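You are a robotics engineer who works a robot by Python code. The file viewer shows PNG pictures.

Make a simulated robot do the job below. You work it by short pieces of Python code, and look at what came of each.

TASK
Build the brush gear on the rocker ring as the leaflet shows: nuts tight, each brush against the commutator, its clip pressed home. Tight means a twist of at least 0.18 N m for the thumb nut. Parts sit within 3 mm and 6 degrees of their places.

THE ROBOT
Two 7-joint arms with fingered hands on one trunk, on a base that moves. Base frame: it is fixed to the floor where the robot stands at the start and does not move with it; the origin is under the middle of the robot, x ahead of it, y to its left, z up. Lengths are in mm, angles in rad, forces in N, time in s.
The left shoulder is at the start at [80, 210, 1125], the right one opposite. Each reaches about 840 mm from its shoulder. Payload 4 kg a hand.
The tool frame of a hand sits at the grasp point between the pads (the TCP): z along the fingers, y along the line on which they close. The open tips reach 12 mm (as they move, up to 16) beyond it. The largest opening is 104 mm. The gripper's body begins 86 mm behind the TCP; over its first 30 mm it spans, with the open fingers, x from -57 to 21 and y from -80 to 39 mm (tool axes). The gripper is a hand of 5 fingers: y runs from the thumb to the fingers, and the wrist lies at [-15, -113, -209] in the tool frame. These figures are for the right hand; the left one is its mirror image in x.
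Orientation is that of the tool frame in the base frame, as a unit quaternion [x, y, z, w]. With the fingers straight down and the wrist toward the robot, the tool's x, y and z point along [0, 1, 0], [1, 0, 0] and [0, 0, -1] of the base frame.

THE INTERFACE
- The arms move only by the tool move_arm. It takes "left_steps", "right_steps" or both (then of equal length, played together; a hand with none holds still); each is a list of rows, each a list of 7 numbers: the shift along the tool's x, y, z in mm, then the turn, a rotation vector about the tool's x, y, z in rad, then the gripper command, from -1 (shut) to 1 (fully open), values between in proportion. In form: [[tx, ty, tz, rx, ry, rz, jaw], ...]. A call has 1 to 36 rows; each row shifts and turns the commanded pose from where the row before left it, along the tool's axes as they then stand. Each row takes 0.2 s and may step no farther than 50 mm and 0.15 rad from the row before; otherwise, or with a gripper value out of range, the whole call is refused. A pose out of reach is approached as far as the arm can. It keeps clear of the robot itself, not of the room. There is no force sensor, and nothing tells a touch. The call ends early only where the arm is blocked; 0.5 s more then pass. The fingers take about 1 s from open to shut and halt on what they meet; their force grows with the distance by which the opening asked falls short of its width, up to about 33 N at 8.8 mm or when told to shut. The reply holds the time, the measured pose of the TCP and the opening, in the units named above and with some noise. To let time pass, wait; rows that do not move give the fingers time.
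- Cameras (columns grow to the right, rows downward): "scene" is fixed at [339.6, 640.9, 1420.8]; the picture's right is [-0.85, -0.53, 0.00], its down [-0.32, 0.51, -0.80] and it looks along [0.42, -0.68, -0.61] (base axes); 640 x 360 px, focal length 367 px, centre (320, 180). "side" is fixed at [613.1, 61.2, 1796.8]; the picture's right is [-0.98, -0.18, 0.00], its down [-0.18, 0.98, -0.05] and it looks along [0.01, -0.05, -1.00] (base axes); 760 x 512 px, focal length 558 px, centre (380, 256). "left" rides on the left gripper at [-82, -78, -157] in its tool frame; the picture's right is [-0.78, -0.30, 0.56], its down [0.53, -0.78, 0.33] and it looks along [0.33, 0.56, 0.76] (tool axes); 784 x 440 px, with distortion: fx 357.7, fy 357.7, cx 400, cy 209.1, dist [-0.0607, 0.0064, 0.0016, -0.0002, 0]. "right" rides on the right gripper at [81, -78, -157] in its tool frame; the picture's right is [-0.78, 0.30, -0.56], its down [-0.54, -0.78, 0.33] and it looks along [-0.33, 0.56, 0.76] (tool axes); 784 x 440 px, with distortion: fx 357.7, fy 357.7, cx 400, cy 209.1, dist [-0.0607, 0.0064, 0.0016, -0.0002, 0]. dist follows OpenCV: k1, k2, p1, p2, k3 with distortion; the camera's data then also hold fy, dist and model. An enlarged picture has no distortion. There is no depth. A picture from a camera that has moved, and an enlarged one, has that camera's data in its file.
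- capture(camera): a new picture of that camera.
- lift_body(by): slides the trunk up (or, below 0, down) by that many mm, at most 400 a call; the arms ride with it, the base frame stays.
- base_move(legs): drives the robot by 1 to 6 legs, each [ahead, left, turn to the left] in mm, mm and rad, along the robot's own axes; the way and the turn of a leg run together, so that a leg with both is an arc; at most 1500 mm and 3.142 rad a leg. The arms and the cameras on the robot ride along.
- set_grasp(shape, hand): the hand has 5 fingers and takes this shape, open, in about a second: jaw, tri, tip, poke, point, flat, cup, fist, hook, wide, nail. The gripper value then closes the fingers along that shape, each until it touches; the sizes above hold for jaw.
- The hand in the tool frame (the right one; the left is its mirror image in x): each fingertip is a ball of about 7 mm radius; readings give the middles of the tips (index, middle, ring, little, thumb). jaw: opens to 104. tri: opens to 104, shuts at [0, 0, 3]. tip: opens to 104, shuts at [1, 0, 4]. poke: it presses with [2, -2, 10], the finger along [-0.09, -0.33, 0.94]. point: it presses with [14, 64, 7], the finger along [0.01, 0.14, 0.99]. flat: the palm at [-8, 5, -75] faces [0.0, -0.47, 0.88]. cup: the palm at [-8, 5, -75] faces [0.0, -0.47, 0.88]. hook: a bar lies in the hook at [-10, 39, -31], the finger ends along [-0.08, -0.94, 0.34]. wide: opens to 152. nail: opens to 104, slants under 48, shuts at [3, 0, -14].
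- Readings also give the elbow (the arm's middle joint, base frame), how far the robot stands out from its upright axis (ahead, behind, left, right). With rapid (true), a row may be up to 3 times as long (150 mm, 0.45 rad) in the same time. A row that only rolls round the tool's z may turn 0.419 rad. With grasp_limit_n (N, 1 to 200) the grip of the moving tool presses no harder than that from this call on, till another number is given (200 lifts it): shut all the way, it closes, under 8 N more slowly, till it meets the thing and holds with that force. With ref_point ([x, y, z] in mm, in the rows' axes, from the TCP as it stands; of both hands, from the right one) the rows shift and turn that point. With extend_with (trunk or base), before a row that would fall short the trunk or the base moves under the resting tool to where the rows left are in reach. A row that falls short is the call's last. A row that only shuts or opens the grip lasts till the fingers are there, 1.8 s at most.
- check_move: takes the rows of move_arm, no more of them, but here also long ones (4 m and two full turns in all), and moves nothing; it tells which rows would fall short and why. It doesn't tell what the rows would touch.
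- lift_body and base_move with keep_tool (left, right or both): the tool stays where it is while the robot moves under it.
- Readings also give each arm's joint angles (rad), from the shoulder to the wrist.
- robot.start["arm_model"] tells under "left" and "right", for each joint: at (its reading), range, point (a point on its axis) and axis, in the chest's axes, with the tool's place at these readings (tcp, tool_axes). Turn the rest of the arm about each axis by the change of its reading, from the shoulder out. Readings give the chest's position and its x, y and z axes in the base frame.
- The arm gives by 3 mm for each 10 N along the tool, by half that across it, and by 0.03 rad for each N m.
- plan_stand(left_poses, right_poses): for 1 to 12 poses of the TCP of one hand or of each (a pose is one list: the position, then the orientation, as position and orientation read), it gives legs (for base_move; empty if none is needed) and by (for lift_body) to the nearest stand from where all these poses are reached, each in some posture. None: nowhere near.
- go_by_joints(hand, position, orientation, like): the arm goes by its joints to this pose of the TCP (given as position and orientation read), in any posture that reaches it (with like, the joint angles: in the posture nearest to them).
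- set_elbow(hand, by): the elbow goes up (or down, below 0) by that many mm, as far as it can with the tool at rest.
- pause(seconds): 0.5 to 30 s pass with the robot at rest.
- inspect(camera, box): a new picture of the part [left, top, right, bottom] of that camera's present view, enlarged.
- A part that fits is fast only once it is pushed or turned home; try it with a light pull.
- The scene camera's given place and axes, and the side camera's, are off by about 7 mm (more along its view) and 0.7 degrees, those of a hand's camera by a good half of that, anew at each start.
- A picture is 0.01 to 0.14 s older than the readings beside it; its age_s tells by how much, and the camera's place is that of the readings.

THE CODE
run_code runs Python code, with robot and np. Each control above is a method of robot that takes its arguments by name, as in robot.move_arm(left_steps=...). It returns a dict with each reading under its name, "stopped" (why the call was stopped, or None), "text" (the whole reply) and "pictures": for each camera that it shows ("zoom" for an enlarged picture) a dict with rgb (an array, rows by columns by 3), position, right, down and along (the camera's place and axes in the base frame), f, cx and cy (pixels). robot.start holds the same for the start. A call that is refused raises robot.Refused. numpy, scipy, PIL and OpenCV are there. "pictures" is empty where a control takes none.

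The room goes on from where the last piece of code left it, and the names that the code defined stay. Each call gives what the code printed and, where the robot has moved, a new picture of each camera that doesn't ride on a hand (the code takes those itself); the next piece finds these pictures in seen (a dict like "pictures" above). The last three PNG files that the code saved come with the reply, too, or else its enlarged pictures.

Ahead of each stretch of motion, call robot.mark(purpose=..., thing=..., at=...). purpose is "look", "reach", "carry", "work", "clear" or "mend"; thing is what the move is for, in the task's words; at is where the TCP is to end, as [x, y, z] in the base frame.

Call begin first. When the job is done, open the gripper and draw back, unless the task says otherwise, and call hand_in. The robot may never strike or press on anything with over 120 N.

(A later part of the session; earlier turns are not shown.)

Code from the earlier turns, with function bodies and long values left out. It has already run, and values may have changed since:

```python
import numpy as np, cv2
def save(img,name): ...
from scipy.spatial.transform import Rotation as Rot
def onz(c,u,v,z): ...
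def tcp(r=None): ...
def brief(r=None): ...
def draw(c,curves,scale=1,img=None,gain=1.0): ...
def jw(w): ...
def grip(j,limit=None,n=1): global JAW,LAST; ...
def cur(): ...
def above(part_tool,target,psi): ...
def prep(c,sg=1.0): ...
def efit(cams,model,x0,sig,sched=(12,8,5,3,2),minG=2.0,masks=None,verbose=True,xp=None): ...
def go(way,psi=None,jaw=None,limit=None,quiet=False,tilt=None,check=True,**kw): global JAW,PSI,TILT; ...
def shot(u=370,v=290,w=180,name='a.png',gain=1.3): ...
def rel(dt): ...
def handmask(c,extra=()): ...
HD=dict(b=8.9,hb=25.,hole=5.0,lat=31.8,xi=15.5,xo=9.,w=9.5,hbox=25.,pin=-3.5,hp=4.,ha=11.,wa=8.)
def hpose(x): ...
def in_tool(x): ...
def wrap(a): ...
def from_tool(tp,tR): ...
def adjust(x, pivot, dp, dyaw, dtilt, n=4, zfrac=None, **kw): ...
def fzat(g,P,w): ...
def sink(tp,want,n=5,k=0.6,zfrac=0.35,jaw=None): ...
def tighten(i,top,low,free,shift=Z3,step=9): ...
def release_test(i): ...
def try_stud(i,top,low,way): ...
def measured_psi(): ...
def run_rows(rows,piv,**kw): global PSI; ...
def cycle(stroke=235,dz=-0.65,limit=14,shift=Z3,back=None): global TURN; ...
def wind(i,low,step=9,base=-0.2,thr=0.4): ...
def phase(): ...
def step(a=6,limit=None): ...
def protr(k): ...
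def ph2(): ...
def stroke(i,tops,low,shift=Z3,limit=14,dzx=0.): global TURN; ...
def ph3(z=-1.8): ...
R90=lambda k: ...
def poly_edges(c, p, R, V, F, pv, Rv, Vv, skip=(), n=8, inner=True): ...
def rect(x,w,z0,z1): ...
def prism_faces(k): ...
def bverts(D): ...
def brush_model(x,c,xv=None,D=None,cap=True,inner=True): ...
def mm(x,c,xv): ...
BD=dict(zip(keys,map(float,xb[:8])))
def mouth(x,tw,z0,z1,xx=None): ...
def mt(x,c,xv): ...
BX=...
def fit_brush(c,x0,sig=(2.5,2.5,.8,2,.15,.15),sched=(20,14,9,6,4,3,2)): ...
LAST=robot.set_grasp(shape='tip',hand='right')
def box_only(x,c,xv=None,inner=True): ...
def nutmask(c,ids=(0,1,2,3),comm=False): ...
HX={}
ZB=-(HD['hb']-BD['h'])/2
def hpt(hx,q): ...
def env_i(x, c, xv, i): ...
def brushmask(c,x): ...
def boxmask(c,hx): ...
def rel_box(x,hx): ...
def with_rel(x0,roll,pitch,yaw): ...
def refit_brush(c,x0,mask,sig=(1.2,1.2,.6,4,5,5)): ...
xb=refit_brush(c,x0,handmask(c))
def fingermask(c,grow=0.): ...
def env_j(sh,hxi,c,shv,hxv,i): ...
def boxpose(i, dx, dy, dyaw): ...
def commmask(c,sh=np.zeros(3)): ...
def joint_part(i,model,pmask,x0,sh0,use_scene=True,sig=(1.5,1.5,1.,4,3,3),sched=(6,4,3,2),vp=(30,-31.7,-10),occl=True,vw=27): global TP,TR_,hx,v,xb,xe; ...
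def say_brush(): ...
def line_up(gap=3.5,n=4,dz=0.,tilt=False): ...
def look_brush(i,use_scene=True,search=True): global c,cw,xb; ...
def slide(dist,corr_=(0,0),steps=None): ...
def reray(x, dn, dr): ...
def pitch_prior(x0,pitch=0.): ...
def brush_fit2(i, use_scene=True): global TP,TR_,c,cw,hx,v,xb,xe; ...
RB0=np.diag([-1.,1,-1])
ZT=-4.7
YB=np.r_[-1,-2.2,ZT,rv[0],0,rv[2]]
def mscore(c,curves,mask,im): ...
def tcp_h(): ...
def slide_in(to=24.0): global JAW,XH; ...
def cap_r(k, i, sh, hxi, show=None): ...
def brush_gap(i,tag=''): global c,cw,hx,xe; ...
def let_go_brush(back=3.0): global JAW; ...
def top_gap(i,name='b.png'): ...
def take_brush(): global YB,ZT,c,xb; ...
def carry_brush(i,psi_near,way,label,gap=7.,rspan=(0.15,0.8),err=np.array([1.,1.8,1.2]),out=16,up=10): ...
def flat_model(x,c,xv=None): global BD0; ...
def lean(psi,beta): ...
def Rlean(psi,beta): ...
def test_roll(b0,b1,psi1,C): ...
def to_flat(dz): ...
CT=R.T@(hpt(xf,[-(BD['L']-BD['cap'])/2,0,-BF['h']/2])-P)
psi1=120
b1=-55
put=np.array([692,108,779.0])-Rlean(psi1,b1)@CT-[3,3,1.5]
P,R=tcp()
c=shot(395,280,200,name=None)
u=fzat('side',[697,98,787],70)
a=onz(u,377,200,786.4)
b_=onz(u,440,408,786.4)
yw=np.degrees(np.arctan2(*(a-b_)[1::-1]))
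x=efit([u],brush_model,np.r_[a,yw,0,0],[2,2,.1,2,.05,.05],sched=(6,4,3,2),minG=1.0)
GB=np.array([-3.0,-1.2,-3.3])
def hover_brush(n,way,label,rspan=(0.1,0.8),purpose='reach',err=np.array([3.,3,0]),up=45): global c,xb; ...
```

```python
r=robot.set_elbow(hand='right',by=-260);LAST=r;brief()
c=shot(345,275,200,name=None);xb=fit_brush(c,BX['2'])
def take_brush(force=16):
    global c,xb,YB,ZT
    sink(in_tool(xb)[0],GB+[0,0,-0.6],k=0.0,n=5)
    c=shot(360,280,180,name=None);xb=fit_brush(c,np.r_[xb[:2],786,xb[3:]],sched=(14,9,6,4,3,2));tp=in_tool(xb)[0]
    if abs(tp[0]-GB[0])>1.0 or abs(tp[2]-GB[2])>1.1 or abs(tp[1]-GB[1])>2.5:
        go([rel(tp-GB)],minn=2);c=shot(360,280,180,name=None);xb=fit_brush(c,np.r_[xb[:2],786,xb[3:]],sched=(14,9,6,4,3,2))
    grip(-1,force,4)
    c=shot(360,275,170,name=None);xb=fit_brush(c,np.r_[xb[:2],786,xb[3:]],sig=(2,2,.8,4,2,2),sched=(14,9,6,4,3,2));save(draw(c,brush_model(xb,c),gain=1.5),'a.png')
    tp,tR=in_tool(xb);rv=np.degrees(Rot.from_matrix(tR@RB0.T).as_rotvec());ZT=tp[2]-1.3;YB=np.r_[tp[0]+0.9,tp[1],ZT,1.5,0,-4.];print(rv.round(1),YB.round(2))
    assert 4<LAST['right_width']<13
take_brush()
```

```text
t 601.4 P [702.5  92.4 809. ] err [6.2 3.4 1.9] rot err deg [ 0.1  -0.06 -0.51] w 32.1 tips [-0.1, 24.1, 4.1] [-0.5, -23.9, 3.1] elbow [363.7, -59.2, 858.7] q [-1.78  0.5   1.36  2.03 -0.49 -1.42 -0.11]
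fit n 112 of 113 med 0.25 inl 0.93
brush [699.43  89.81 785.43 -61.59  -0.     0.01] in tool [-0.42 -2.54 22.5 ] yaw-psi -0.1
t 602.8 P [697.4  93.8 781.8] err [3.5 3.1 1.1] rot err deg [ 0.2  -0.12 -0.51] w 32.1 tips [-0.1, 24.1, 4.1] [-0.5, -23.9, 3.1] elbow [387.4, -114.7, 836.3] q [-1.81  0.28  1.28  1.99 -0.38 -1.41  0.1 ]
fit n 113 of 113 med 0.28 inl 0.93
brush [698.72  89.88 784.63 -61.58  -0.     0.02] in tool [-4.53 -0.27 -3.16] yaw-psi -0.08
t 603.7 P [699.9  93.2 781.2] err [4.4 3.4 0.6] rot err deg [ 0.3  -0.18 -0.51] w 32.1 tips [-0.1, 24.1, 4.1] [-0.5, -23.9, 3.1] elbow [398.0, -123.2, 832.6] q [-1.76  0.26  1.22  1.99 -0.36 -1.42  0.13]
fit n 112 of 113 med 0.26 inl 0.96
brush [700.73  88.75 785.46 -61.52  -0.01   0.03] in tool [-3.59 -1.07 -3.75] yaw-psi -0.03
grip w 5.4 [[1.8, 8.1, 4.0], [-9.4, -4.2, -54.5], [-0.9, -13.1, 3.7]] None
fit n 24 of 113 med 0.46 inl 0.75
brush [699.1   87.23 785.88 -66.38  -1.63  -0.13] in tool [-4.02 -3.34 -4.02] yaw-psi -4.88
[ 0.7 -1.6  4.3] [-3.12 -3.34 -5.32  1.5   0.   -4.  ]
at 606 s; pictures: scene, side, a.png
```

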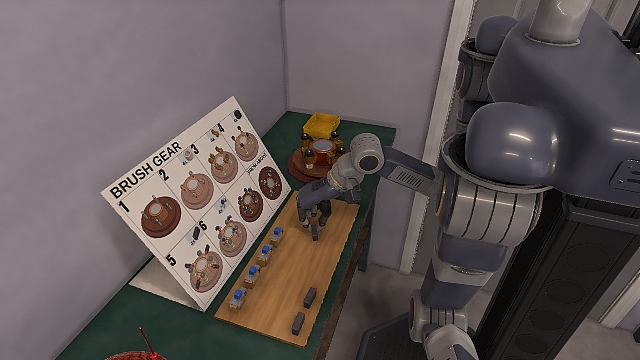

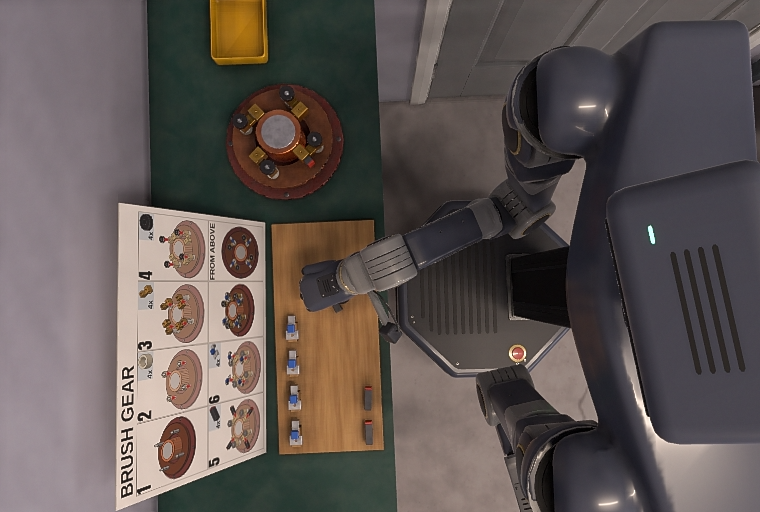

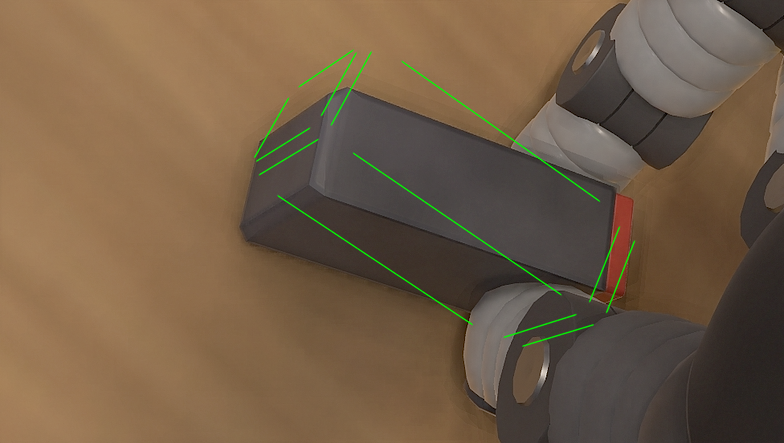

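```python
def bx_(y): return from_tool(y[:3],Rot.from_rotvec(np.radians([0,0,y[5]])).as_matrix()@Rot.from_rotvec(np.radians([y[3],y[4],0])).as_matrix()@RB0)
def held_brush(y0,name='a.png'):
    global c,YB,xb
    c=shot(360,275,170,name=None);mk=handmask(c);imc=prep(c);sc_=lambda y:mscore(c,brush_model(bx_(y),c),mk,imc)
    y=max((y0+[0,dy,0,0,0,yw] for dy in np.arange(-3,3.1,.5) for yw in np.arange(-14,14.1,1.)),key=sc_)
    for _ in range(2): y=max((y+[dx,dy,0,ro,0,yw] for dx in (-1,-.5,0,.5,1) for dy in (-.4,0,.4) for yw in (-.7,0,.7) for ro in (-3,-1.5,0,1.5,3)),key=sc_)
    y=efit([c],lambda x,k,xv:brush_model(bx_(x),k,bx_(xv)),y,[1.5,1.5,.4,2,.3,4],sched=(6,4,3,2),masks=[mk],minG=1.0,xp=np.r_[y[:2],y0[2],y[3],0,y[5]])
    YB=y;xb=bx_(y);print('held',y.round(2));save(draw(c,brush_model(xb,c),gain=1.5),name)
ZT=-3.75-1.5
held_brush(np.array([-2.6,-2,ZT,1.5,0,-2]))
```

```text
fit n 73 of 113 med 0.42 inl 0.81
held [ -3.35  -0.59  -5.02   2.56  -0.12 -11.49]
at 606 s; pictures: a.png
```

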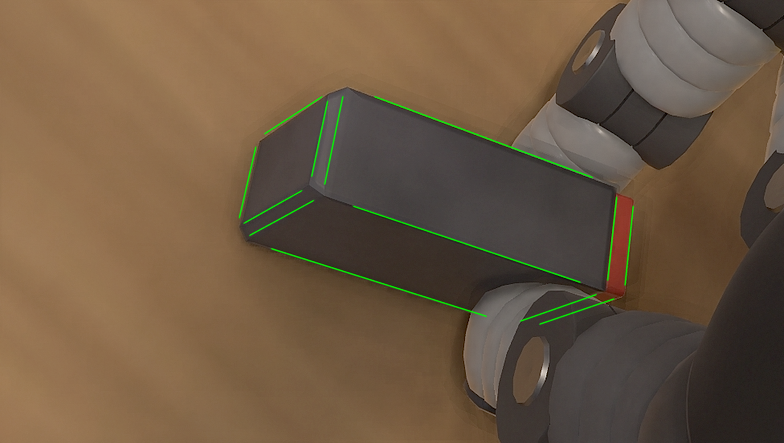

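```python
robot.mark(purpose='carry',thing='second brush into its box',at=[790,-245,822])
go([cur()+[0,0,25]],minn=4,limit=12)
held_brush(YB*[1,1,1,1,0,0]+[0,0,0,0,0,-4]);print(LAST['right_fingertips'])
```

```text
t 606.9 P [701.4  91.7 807.1] err [5.9 1.9 1.5] rot err deg [ 0.2  -0.12 -0.51] w 5.0 tips [1.6, 8.2, 3.7] [3.4, -14.1, 2.5] elbow [403.1, -108.1, 836.9] q [-1.6   0.3   1.06  2.03 -0.38 -1.51  0.09]
fit n 79 of 113 med 0.26 inl 0.81
held [-2.22 -2.65 -4.63  0.1  -0.06  5.25]
[[1.6, 8.2, 3.7], [-8.8, -3.3, -57.6], [-24.6, -4.5, -65.3], [-37.2, -6.6, -70.1], [3.4, -14.1, 2.5]]
at 607 s; pictures: scene, side, a.png
```

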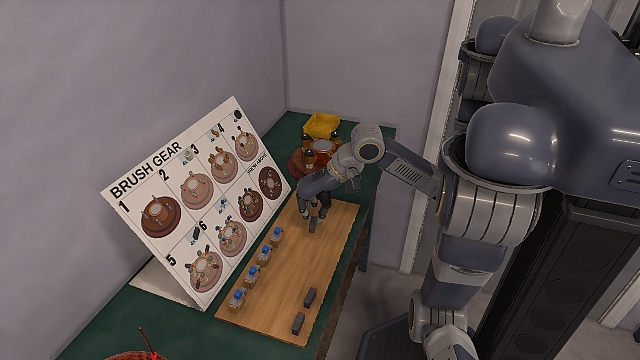

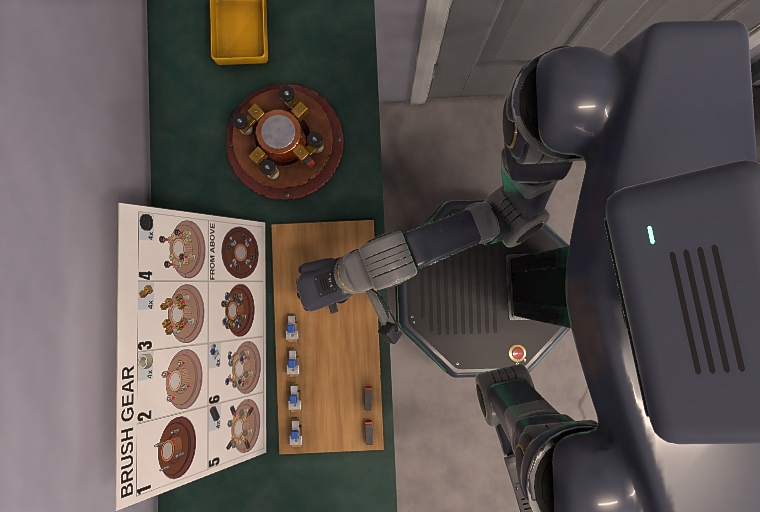

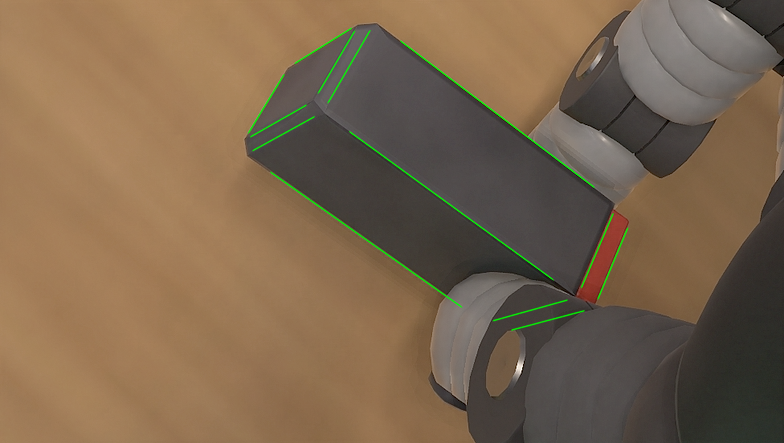

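```python
def carry_brush(i,psi_near,way,label,gap=7.,rspan=(0.05,0.85),err=np.array([1.,1.5,1.0]),out=16):
    YB[5]=-3.;YB[1]=-2.5
    psi=psi_near+wrap(HX[i][3]+90+YB[5]-psi_near)
    f=lambda g,dz=0:above(YB[:3],hpt(HX[i],[HD['xo']-1+g+BD['L'],-HD['lat'],ZB+dz]),psi)-err
    robot.mark(purpose='carry',thing=label+' into its box',at=f(-27).round(1).tolist())
    go(way+[f(gap+out,50),f(gap+out*0.7,4)],psi,rspan=rspan,step=36,quiet=True)
    assert LAST['right_width']>3.5,'dropped'
    go([f(gap)],minn=3,limit=9)
    r=brush_fit2(i);print(LAST['right_fingertips']);return r
carry_brush(2,-38,[cur()+[0,-10,45],(722,-130,885)],'second brush')
```

```text
t 611.5 P [ 780.3 -264.6  822.1] err [1.2 2.5 0.7] rot err deg [-0.05  0.1  -0.55] w 4.6 tips [1.5, 7.9, 4.9] [-0.4, -12.8, 2.7] elbow [487.5, -56.6, 854.6] q [-0.82  0.46  1.36  2.12 -0.56 -1.5   0.02]
fit n 365 of 1022 med 0.5 inl 0.77
YB [-2.59 -1.1  -5.53  2.91  0.1  -8.71]
env [-0.63  0.04  0.9  -0.41  0.1   0.11] in tool [-2.59 -1.1  -5.53] nose [ 5.42 -2.73 -0.4 ] rear [42.48  0.53 -0.47] roll pitch yaw [-3.1 -0.   5. ]
[[1.5, 7.9, 4.9], [-8.8, -3.3, -57.6], [-24.6, -4.5, -65.3], [-37.2, -6.6, -70.1], [-0.4, -12.8, 2.7]]
at 612 s; pictures: scene, side, a.png, b.png
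```

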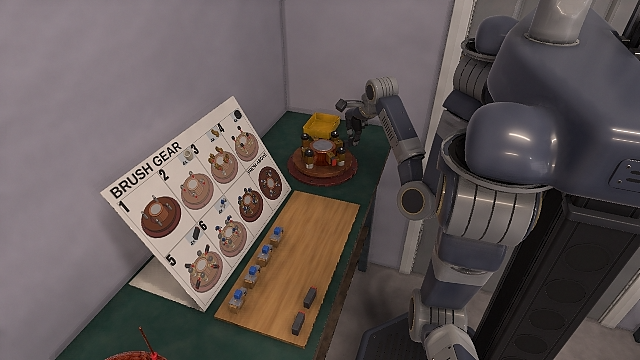

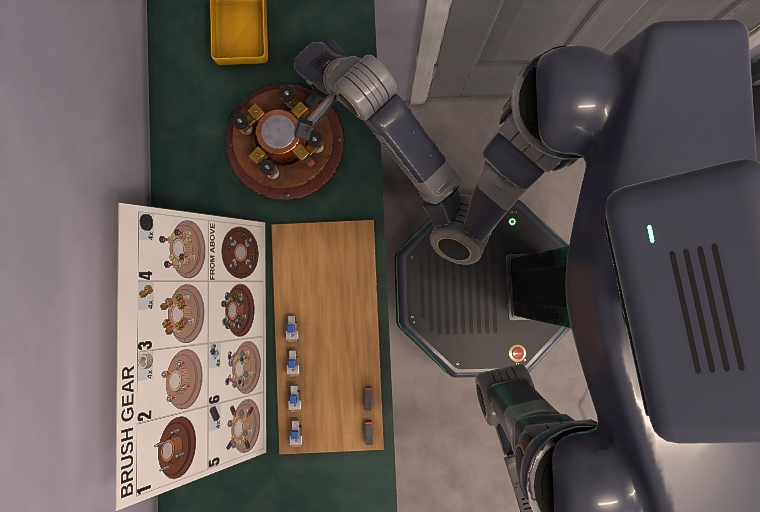

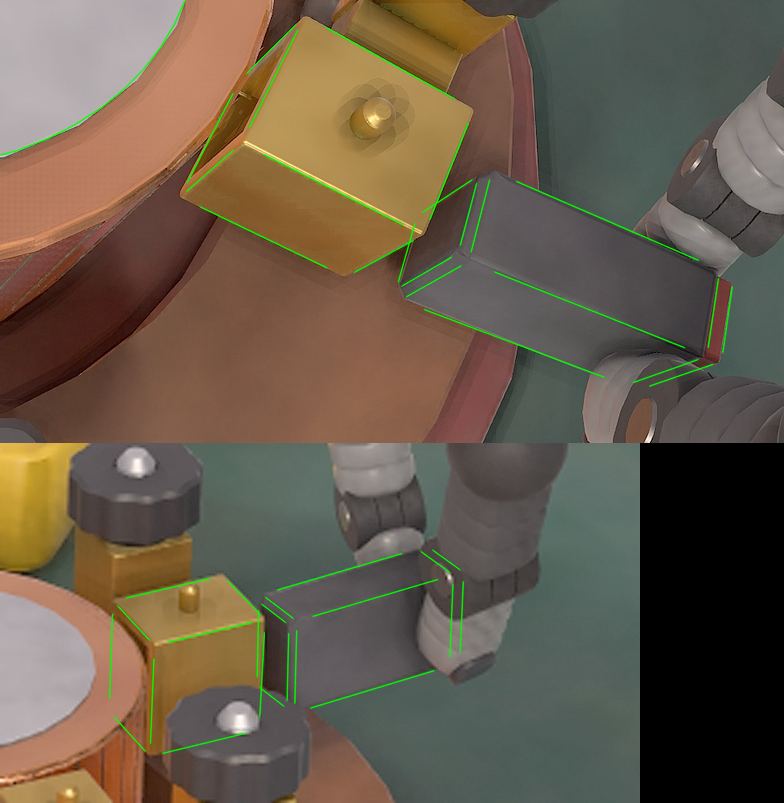

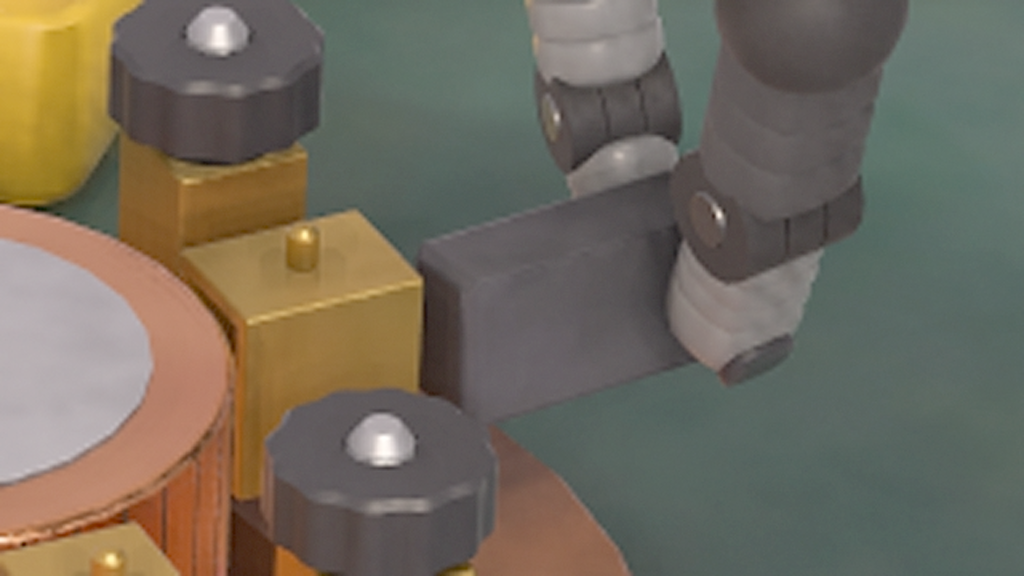

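```python
line_up(2.2,n=3,tilt=True,dz=0.1)
brush_fit2(2);print(LAST['right_fingertips'])
```

```text
t 612.6 P [ 780.6 -262.9  822.4] err [0.3 1.5 0.4] rot err deg [ 0.05  0.05 -0.81] w 4.4 tips [3.2, 8.4, 5.2] [-0.2, -12.9, 2.6] elbow [470.6, -57.8, 850.3] q [-0.94  0.42  1.4   2.13 -0.63 -1.45  0.18]
fit n 375 of 990 med 0.41 inl 0.83
YB [-2.59 -1.67 -5.48  2.19  0.11 -7.34]
env [ 0.52 -0.73  0.16 -0.24  0.13  0.13] in tool [-2.59 -1.67 -5.48] nose [3.46 0.7  1.27] rear [40.65 -0.35  1.08] roll pitch yaw [ 0.7  0.3 -1.6]
[[3.2, 8.4, 5.2], [-8.8, -3.3, -57.6], [-24.6, -4.5, -65.3], [-37.2, -6.6, -70.1], [-0.2, -12.9, 2.6]]
at 613 s; pictures: scene, side, a.png, b.png
```

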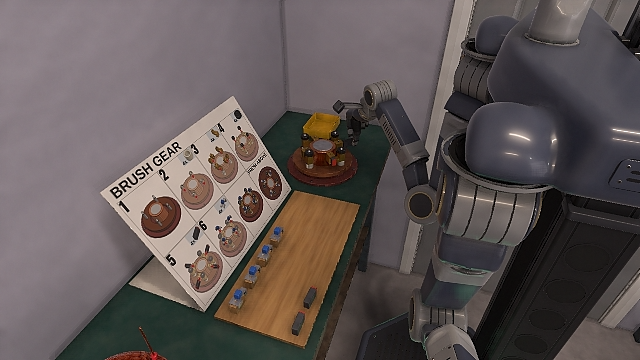

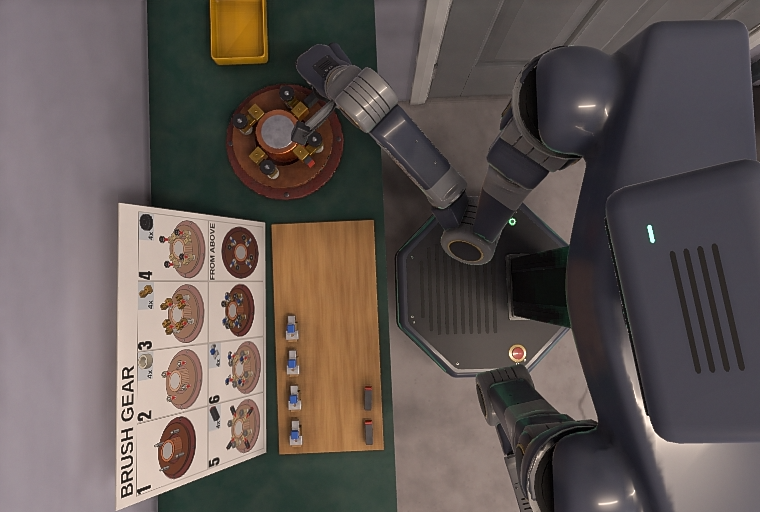

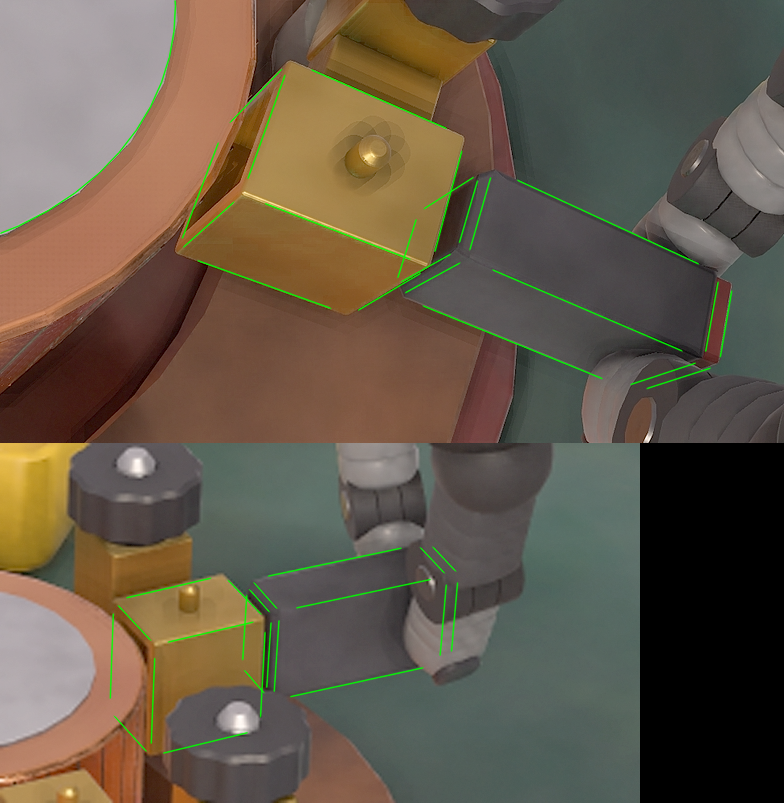

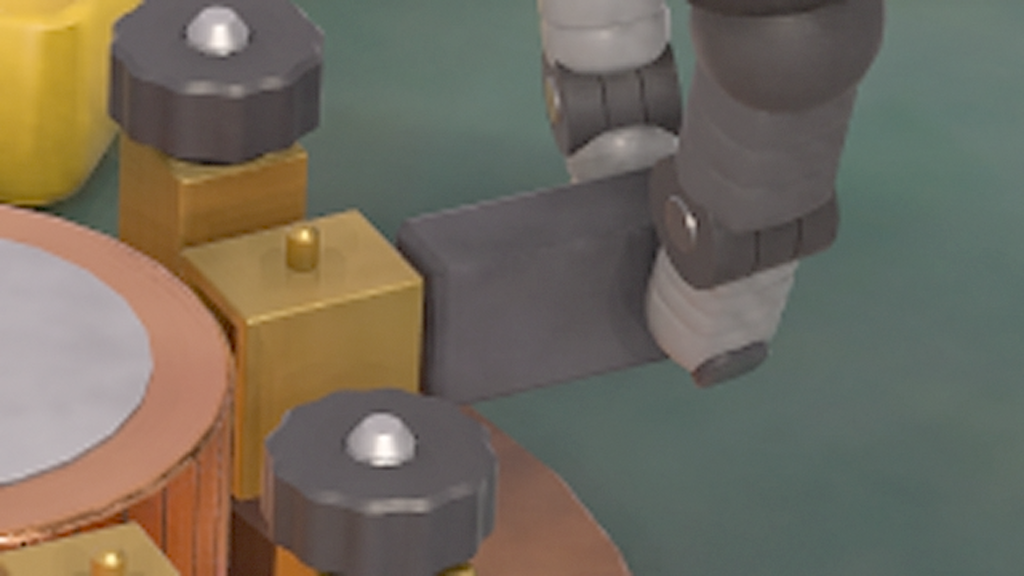

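```python
fr,bk,ang=rel_box(xb,hx)
slide(0,(-fr[1],-fr[2]),steps=[1.2,fr[0]-1.0])
brush_fit2(2);print(LAST['right_fingertips'])
```

```text
t 613.3 P [ 780.7 -260.2  820.4] err [-0.4  1.8 -0.4] rot err deg [ 0.15  0.1  -0.71] w 3.8 tips [1.0, 8.5, 4.9] [0.4, -12.4, 3.0] elbow [470.0, -60.5, 848.5] q [-0.95  0.42  1.41  2.12 -0.63 -1.45  0.2 ]
fit n 322 of 958 med 0.4 inl 0.84
YB [-1.75 -1.9  -5.48  2.7   0.01  2.9 ]
env [ 0.15  1.07  0.99 -0.32  0.2  -0.01] in tool [-1.75 -1.9  -5.48] nose [ 0.53  7.13 -1.11] rear [36.98 -0.31 -1.56] roll pitch yaw [  0.1   0.7 -11.5]
[[1.0, 8.5, 4.9], [-8.8, -3.3, -57.6], [-24.6, -4.5, -65.3], [-37.2, -6.6, -70.1], [0.4, -12.4, 3.0]]
at 613 s; pictures: scene, side, a.png, b.png
```

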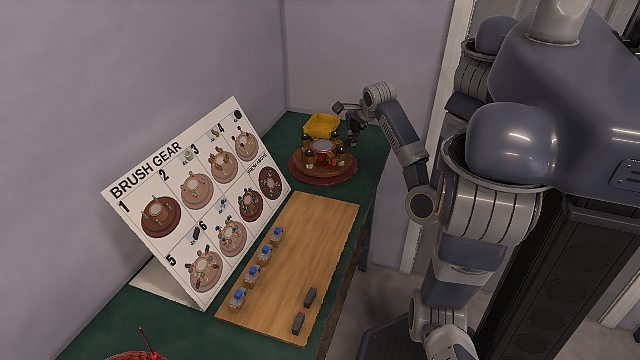

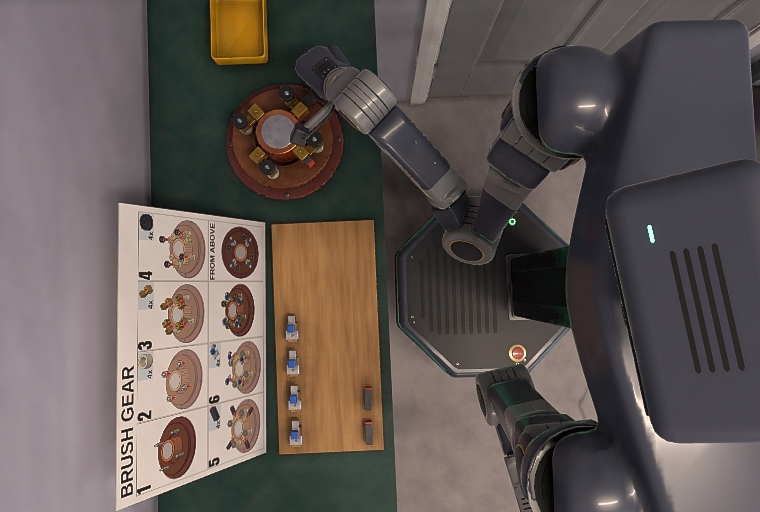

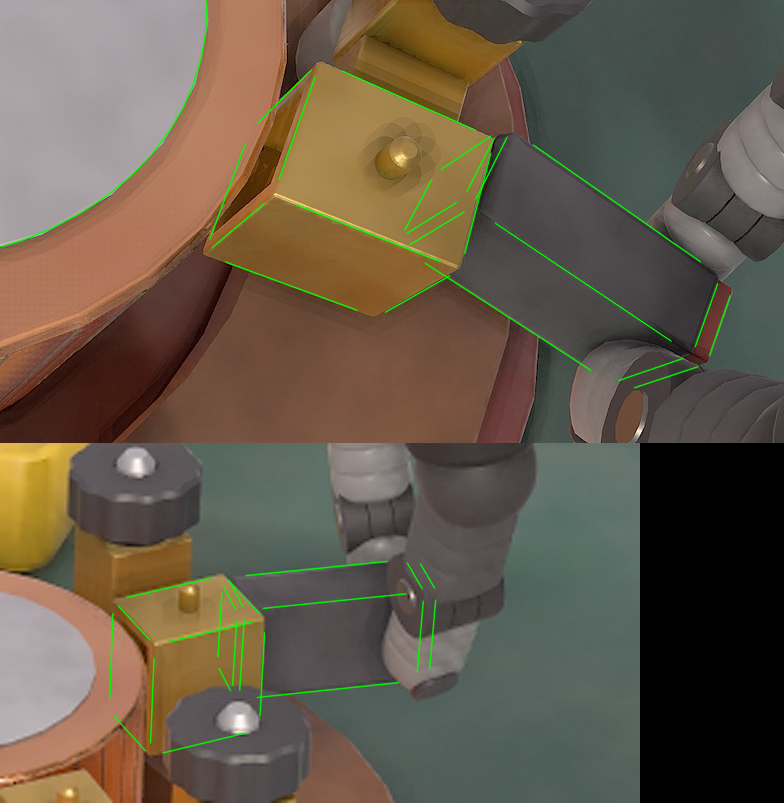

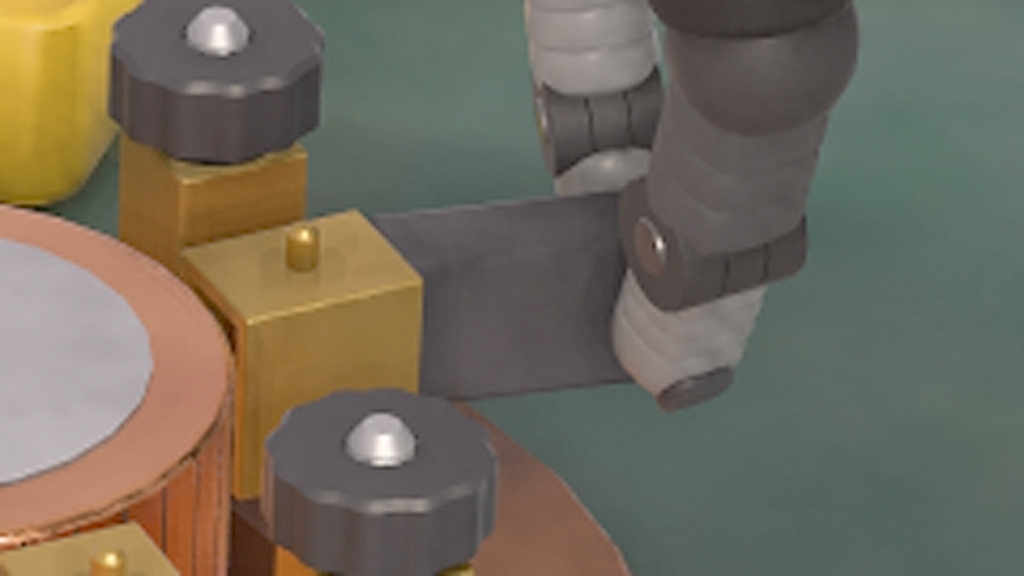

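```python
robot.mark(purpose='mend',thing='second brush: line up again with the mouth',at=rel([-3.5,0,0]).round(1).tolist())
slide(0,(0,1.0),steps=[-2,-3.8])
grip(-1,8,2)
brush_fit2(2);print(LAST['right_fingertips'])
```

```text
t 614.0 P [ 779.9 -264.   821.7] err [ 0.9  1.1 -0.1] rot err deg [ 0.15  0.1  -0.71] w 4.2 tips [1.0, 8.5, 4.9] [0.4, -12.4, 3.0] elbow [472.2, -65.0, 850.0] q [-0.94  0.42  1.41  2.12 -0.62 -1.45  0.18]
grip w 4.0 [[1.0, 8.5, 4.9], [-8.8, -3.3, -57.6], [0.4, -12.4, 3.0]] None
fit n 361 of 990 med 0.45 inl 0.82
YB [-2.43 -1.57 -5.41  3.32  0.05  1.01]
env [-1.05  0.77  0.33 -0.32  0.18  0.16] in tool [-2.43 -1.57 -5.41] nose [ 4.13  6.5  -0.32] rear [40.79  0.18 -0.78] roll pitch yaw [-0.4  0.7 -9.8]
[[1.0, 8.5, 4.9], [-8.8, -3.3, -57.6], [-24.6, -4.5, -65.3], [-37.2, -6.6, -70.1], [0.4, -12.4, 3.0]]
at 615 s; pictures: scene, side, a.png, b.png
```

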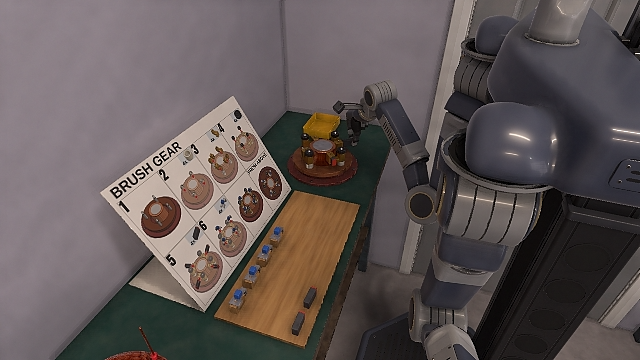

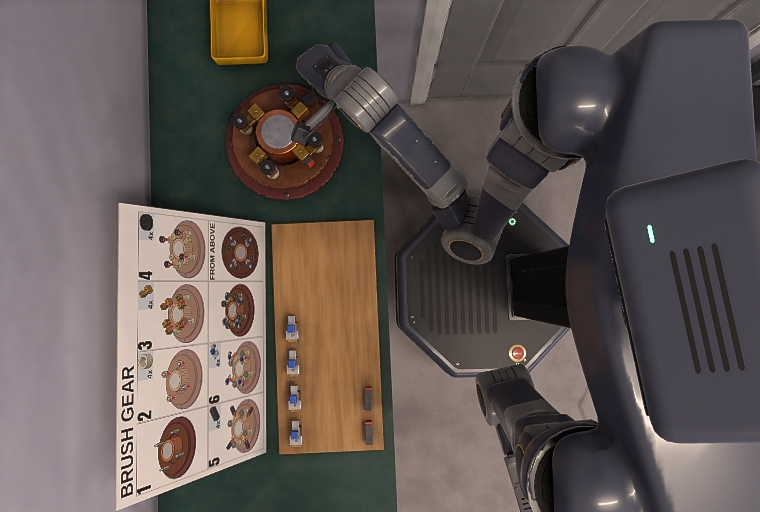

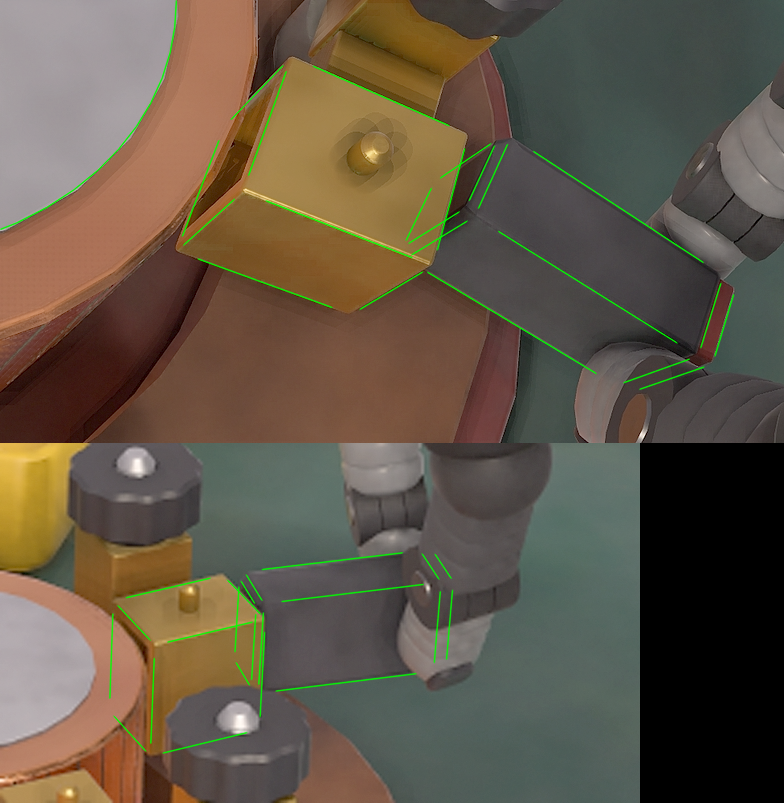

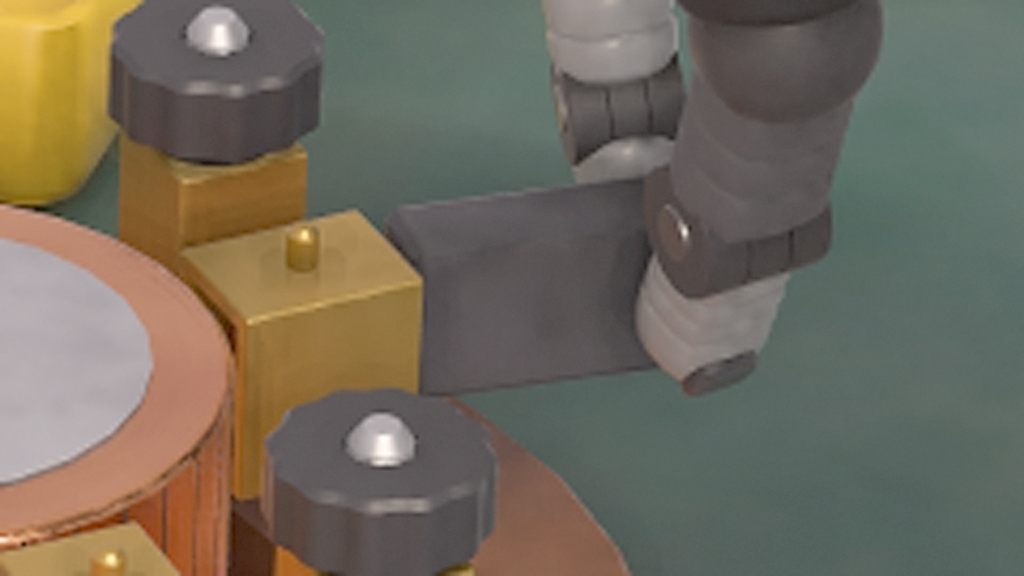

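```python
line_up(3.8,n=4,tilt=False,dz=0.2)
brush_fit2(2);print(LAST['right_fingertips'])
```

```text
t 615.7 P [ 778.7 -263.1  821.4] err [ 0.1  1.6 -0.9] rot err deg [ 0.31  0.07 -0.89] w 3.3 tips [3.4, 9.2, 4.8] [0.3, -14.3, 3.4] elbow [468.4, -75.8, 845.2] q [-0.92  0.36  1.44  2.15 -0.44 -1.46  0.02]
fit n 371 of 1054 med 0.43 inl 0.83
YB [-1.76 -1.68 -5.52  3.24  0.12 -5.36]
env [-0.72  0.38  0.51 -0.55  0.29 -0.12] in tool [-1.76 -1.68 -5.52] nose [ 4.53 -5.09 -0.48] rear [41.49 -0.87 -0.43] roll pitch yaw [-0.4 -0.1  6.5]
[[3.4, 9.2, 4.8], [-8.8, -3.3, -57.6], [-24.6, -4.5, -65.3], [-37.2, -6.6, -70.1], [0.3, -14.3, 3.4]]
at 616 s; pictures: scene, side, a.png, b.png
```

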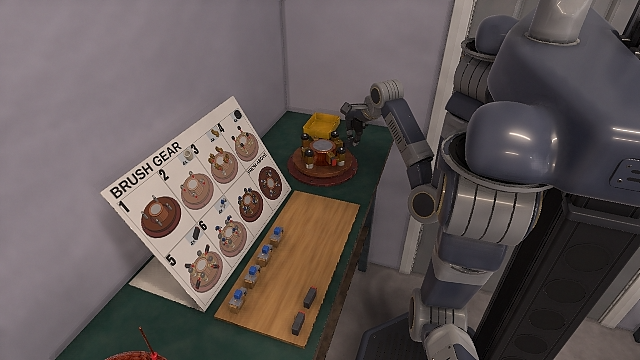

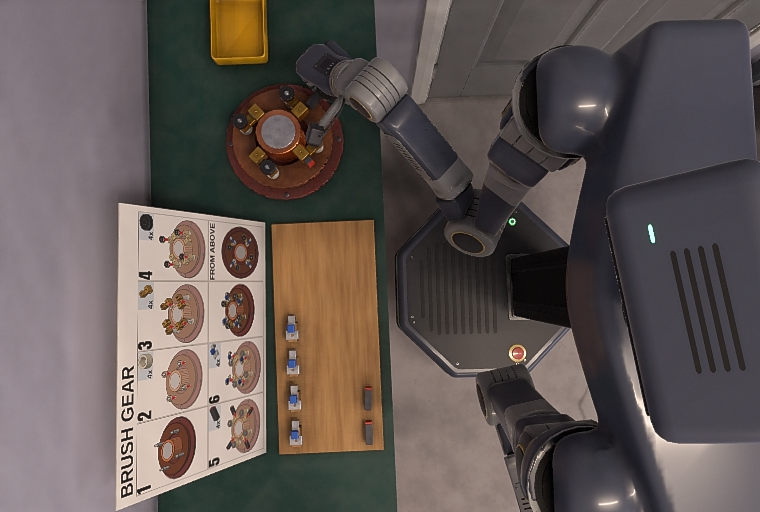

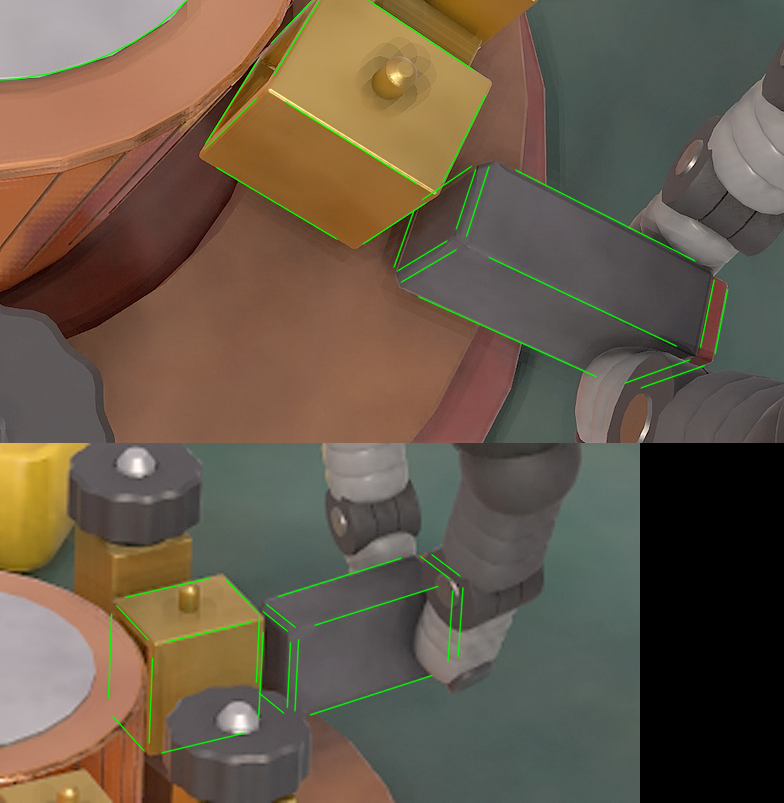

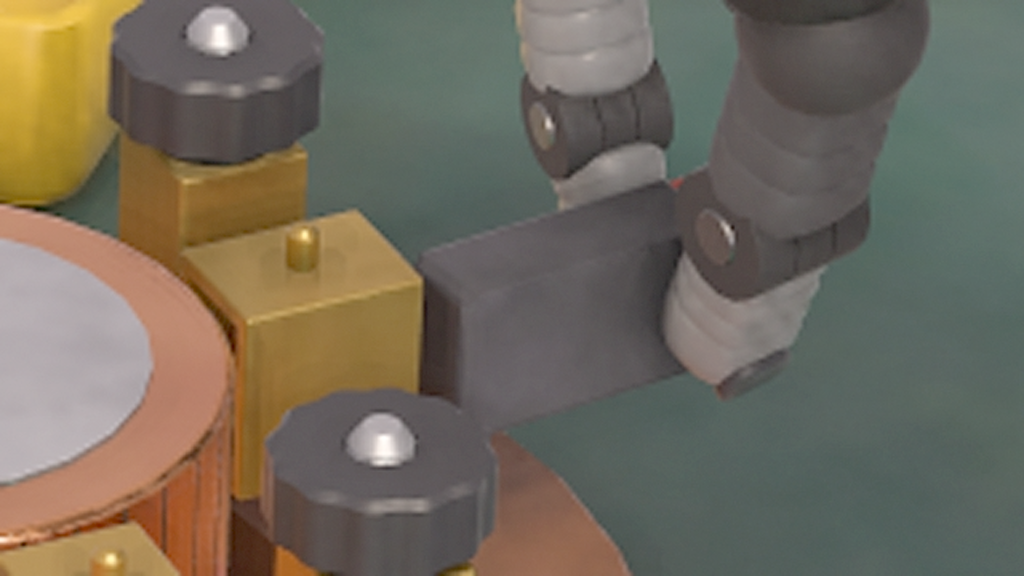

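```python
def line_up(gap=3.5,n=3,dz=0.,kyaw=1.,tilt=False,dy=0.):
    fr,bk,ang=rel_box(xb,hx);p,R=hpose(xb);nose=p+R@[-BD['L'],0,-BD['h']/2];Rh=hpose(hx)[1]
    dt=-(Rh@[ang[0],ang[1],0])[:2] if tilt else np.zeros(2)
    adjust(xb,nose,Rh@(np.array([gap,dy,dz])-fr),-ang[2]*kyaw,dt,n=n)
line_up(3.0,n=3,kyaw=0.6,dz=0.2)
brush_fit2(2);print(LAST['right_fingertips'])
```

```text
t 616.6 P [ 781.6 -262.3  823.6] err [0.1 2.9 0.6] rot err deg [ 0.48 -0.13 -0.62] w 4.2 tips [2.0, 7.3, 5.1] [0.6, -14.0, 2.8] elbow [470.5, -71.1, 847.2] q [-0.91  0.39  1.42  2.14 -0.52 -1.46  0.07]
fit n 350 of 1054 med 0.36 inl 0.86
YB [-1.57 -2.21 -5.37  2.85  0.08 -1.32]
env [-1.08  0.91  0.32 -0.56  0.18 -0.41] in tool [-1.57 -2.21 -5.37] nose [1.95 1.62 1.3 ] rear [39.15  0.98  0.88] roll pitch yaw [ 0.   0.6 -1. ]
[[2.0, 7.3, 5.1], [-8.8, -3.3, -57.6], [-24.6, -4.5, -65.3], [-37.2, -6.6, -70.1], [0.6, -14.0, 2.8]]
at 617 s; pictures: scene, side, a.png, b.png
```

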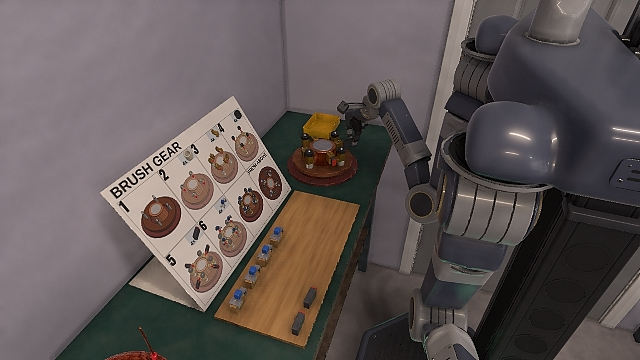

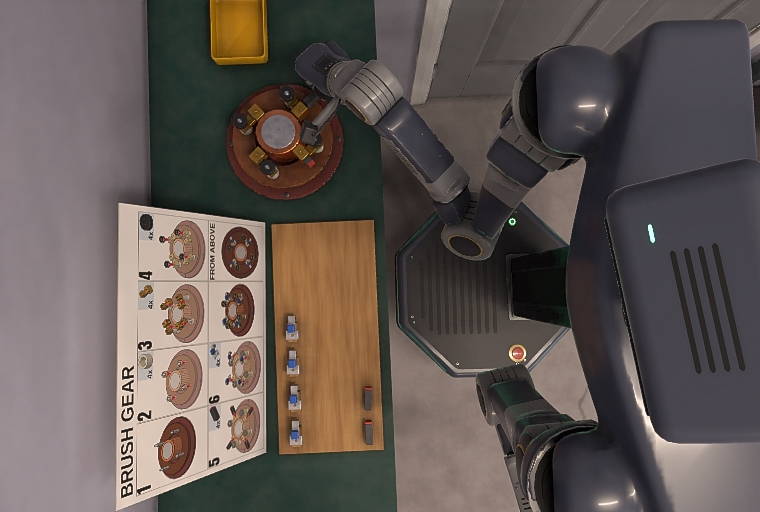

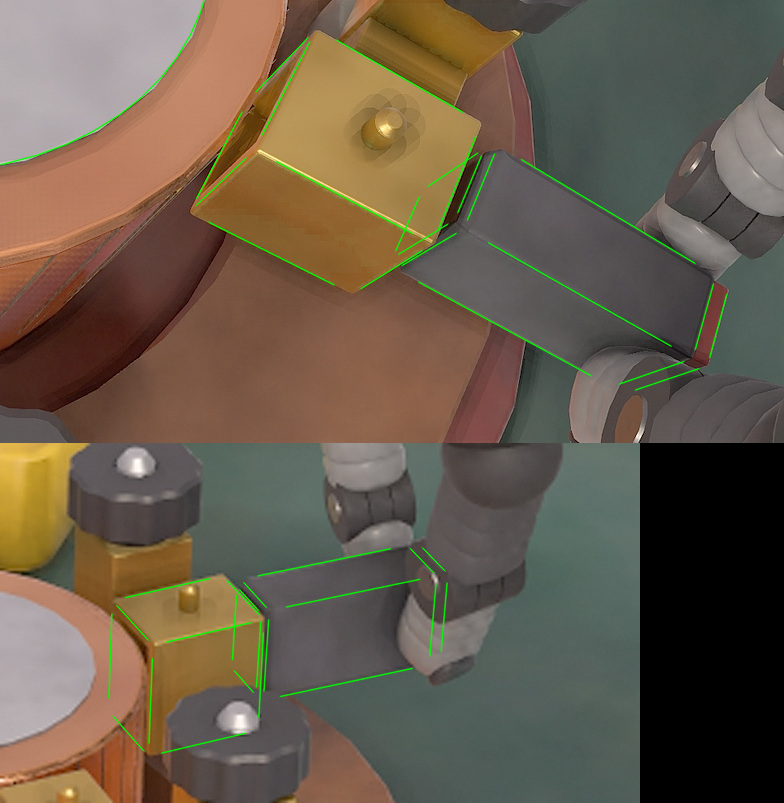

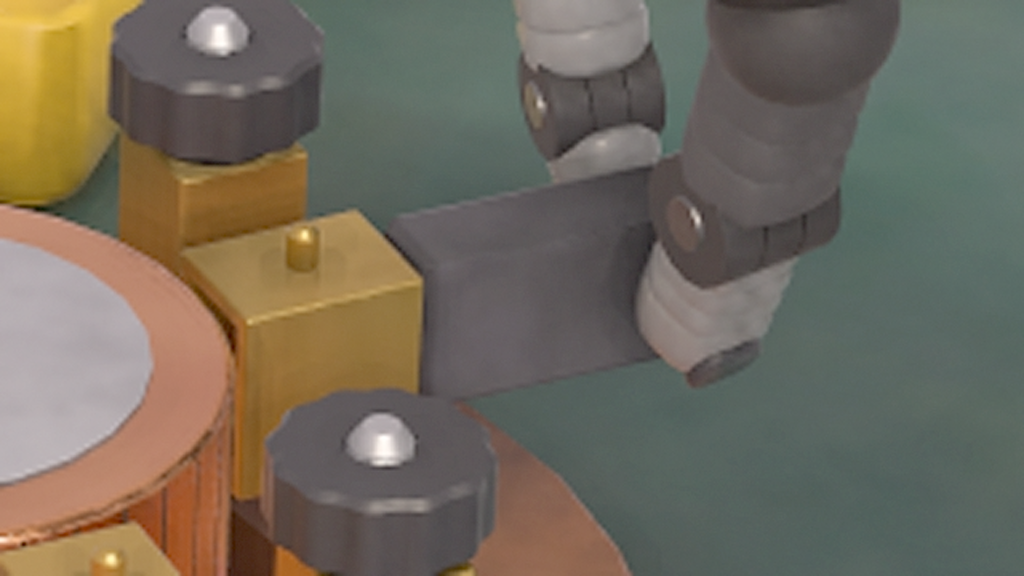

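```python
robot.mark(purpose='carry',thing='second brush into its box',at=(cur()-hpose(hx)[1][:,0]*28).round(1).tolist())
slide(0,(-1.5,-0.7),steps=[0.2,1.5,3,4.5,6])
brush_fit2(2);print(LAST['right_fingertips'])
```

```text
t 617.9 P [ 783.1 -258.6  821.9] err [-0.5  0.8 -0.4] rot err deg [ 0.33 -0.08 -0.62] w 4.2 tips [2.0, 7.3, 5.1] [0.6, -14.0, 2.8] elbow [467.7, -69.9, 848.2] q [-0.93  0.4   1.41  2.13 -0.53 -1.45  0.09]
fit n 354 of 1038 med 0.44 inl 0.82
YB [-1.41 -2.3  -5.59  2.71  0.07 -1.61]
env [ 0.25  0.81  2.03 -0.26  0.07  0.12] in tool [-1.41 -2.3  -5.59] nose [-3.26  0.22  0.52] rear [33.93 -0.65  0.16] roll pitch yaw [ 0.3  0.6 -1.3]
[[2.0, 7.3, 5.1], [-8.8, -3.3, -57.6], [-24.6, -4.5, -65.3], [-37.2, -6.6, -70.1], [0.6, -14.0, 2.8]]
at 618 s; pictures: scene, side, a.png, b.png
```

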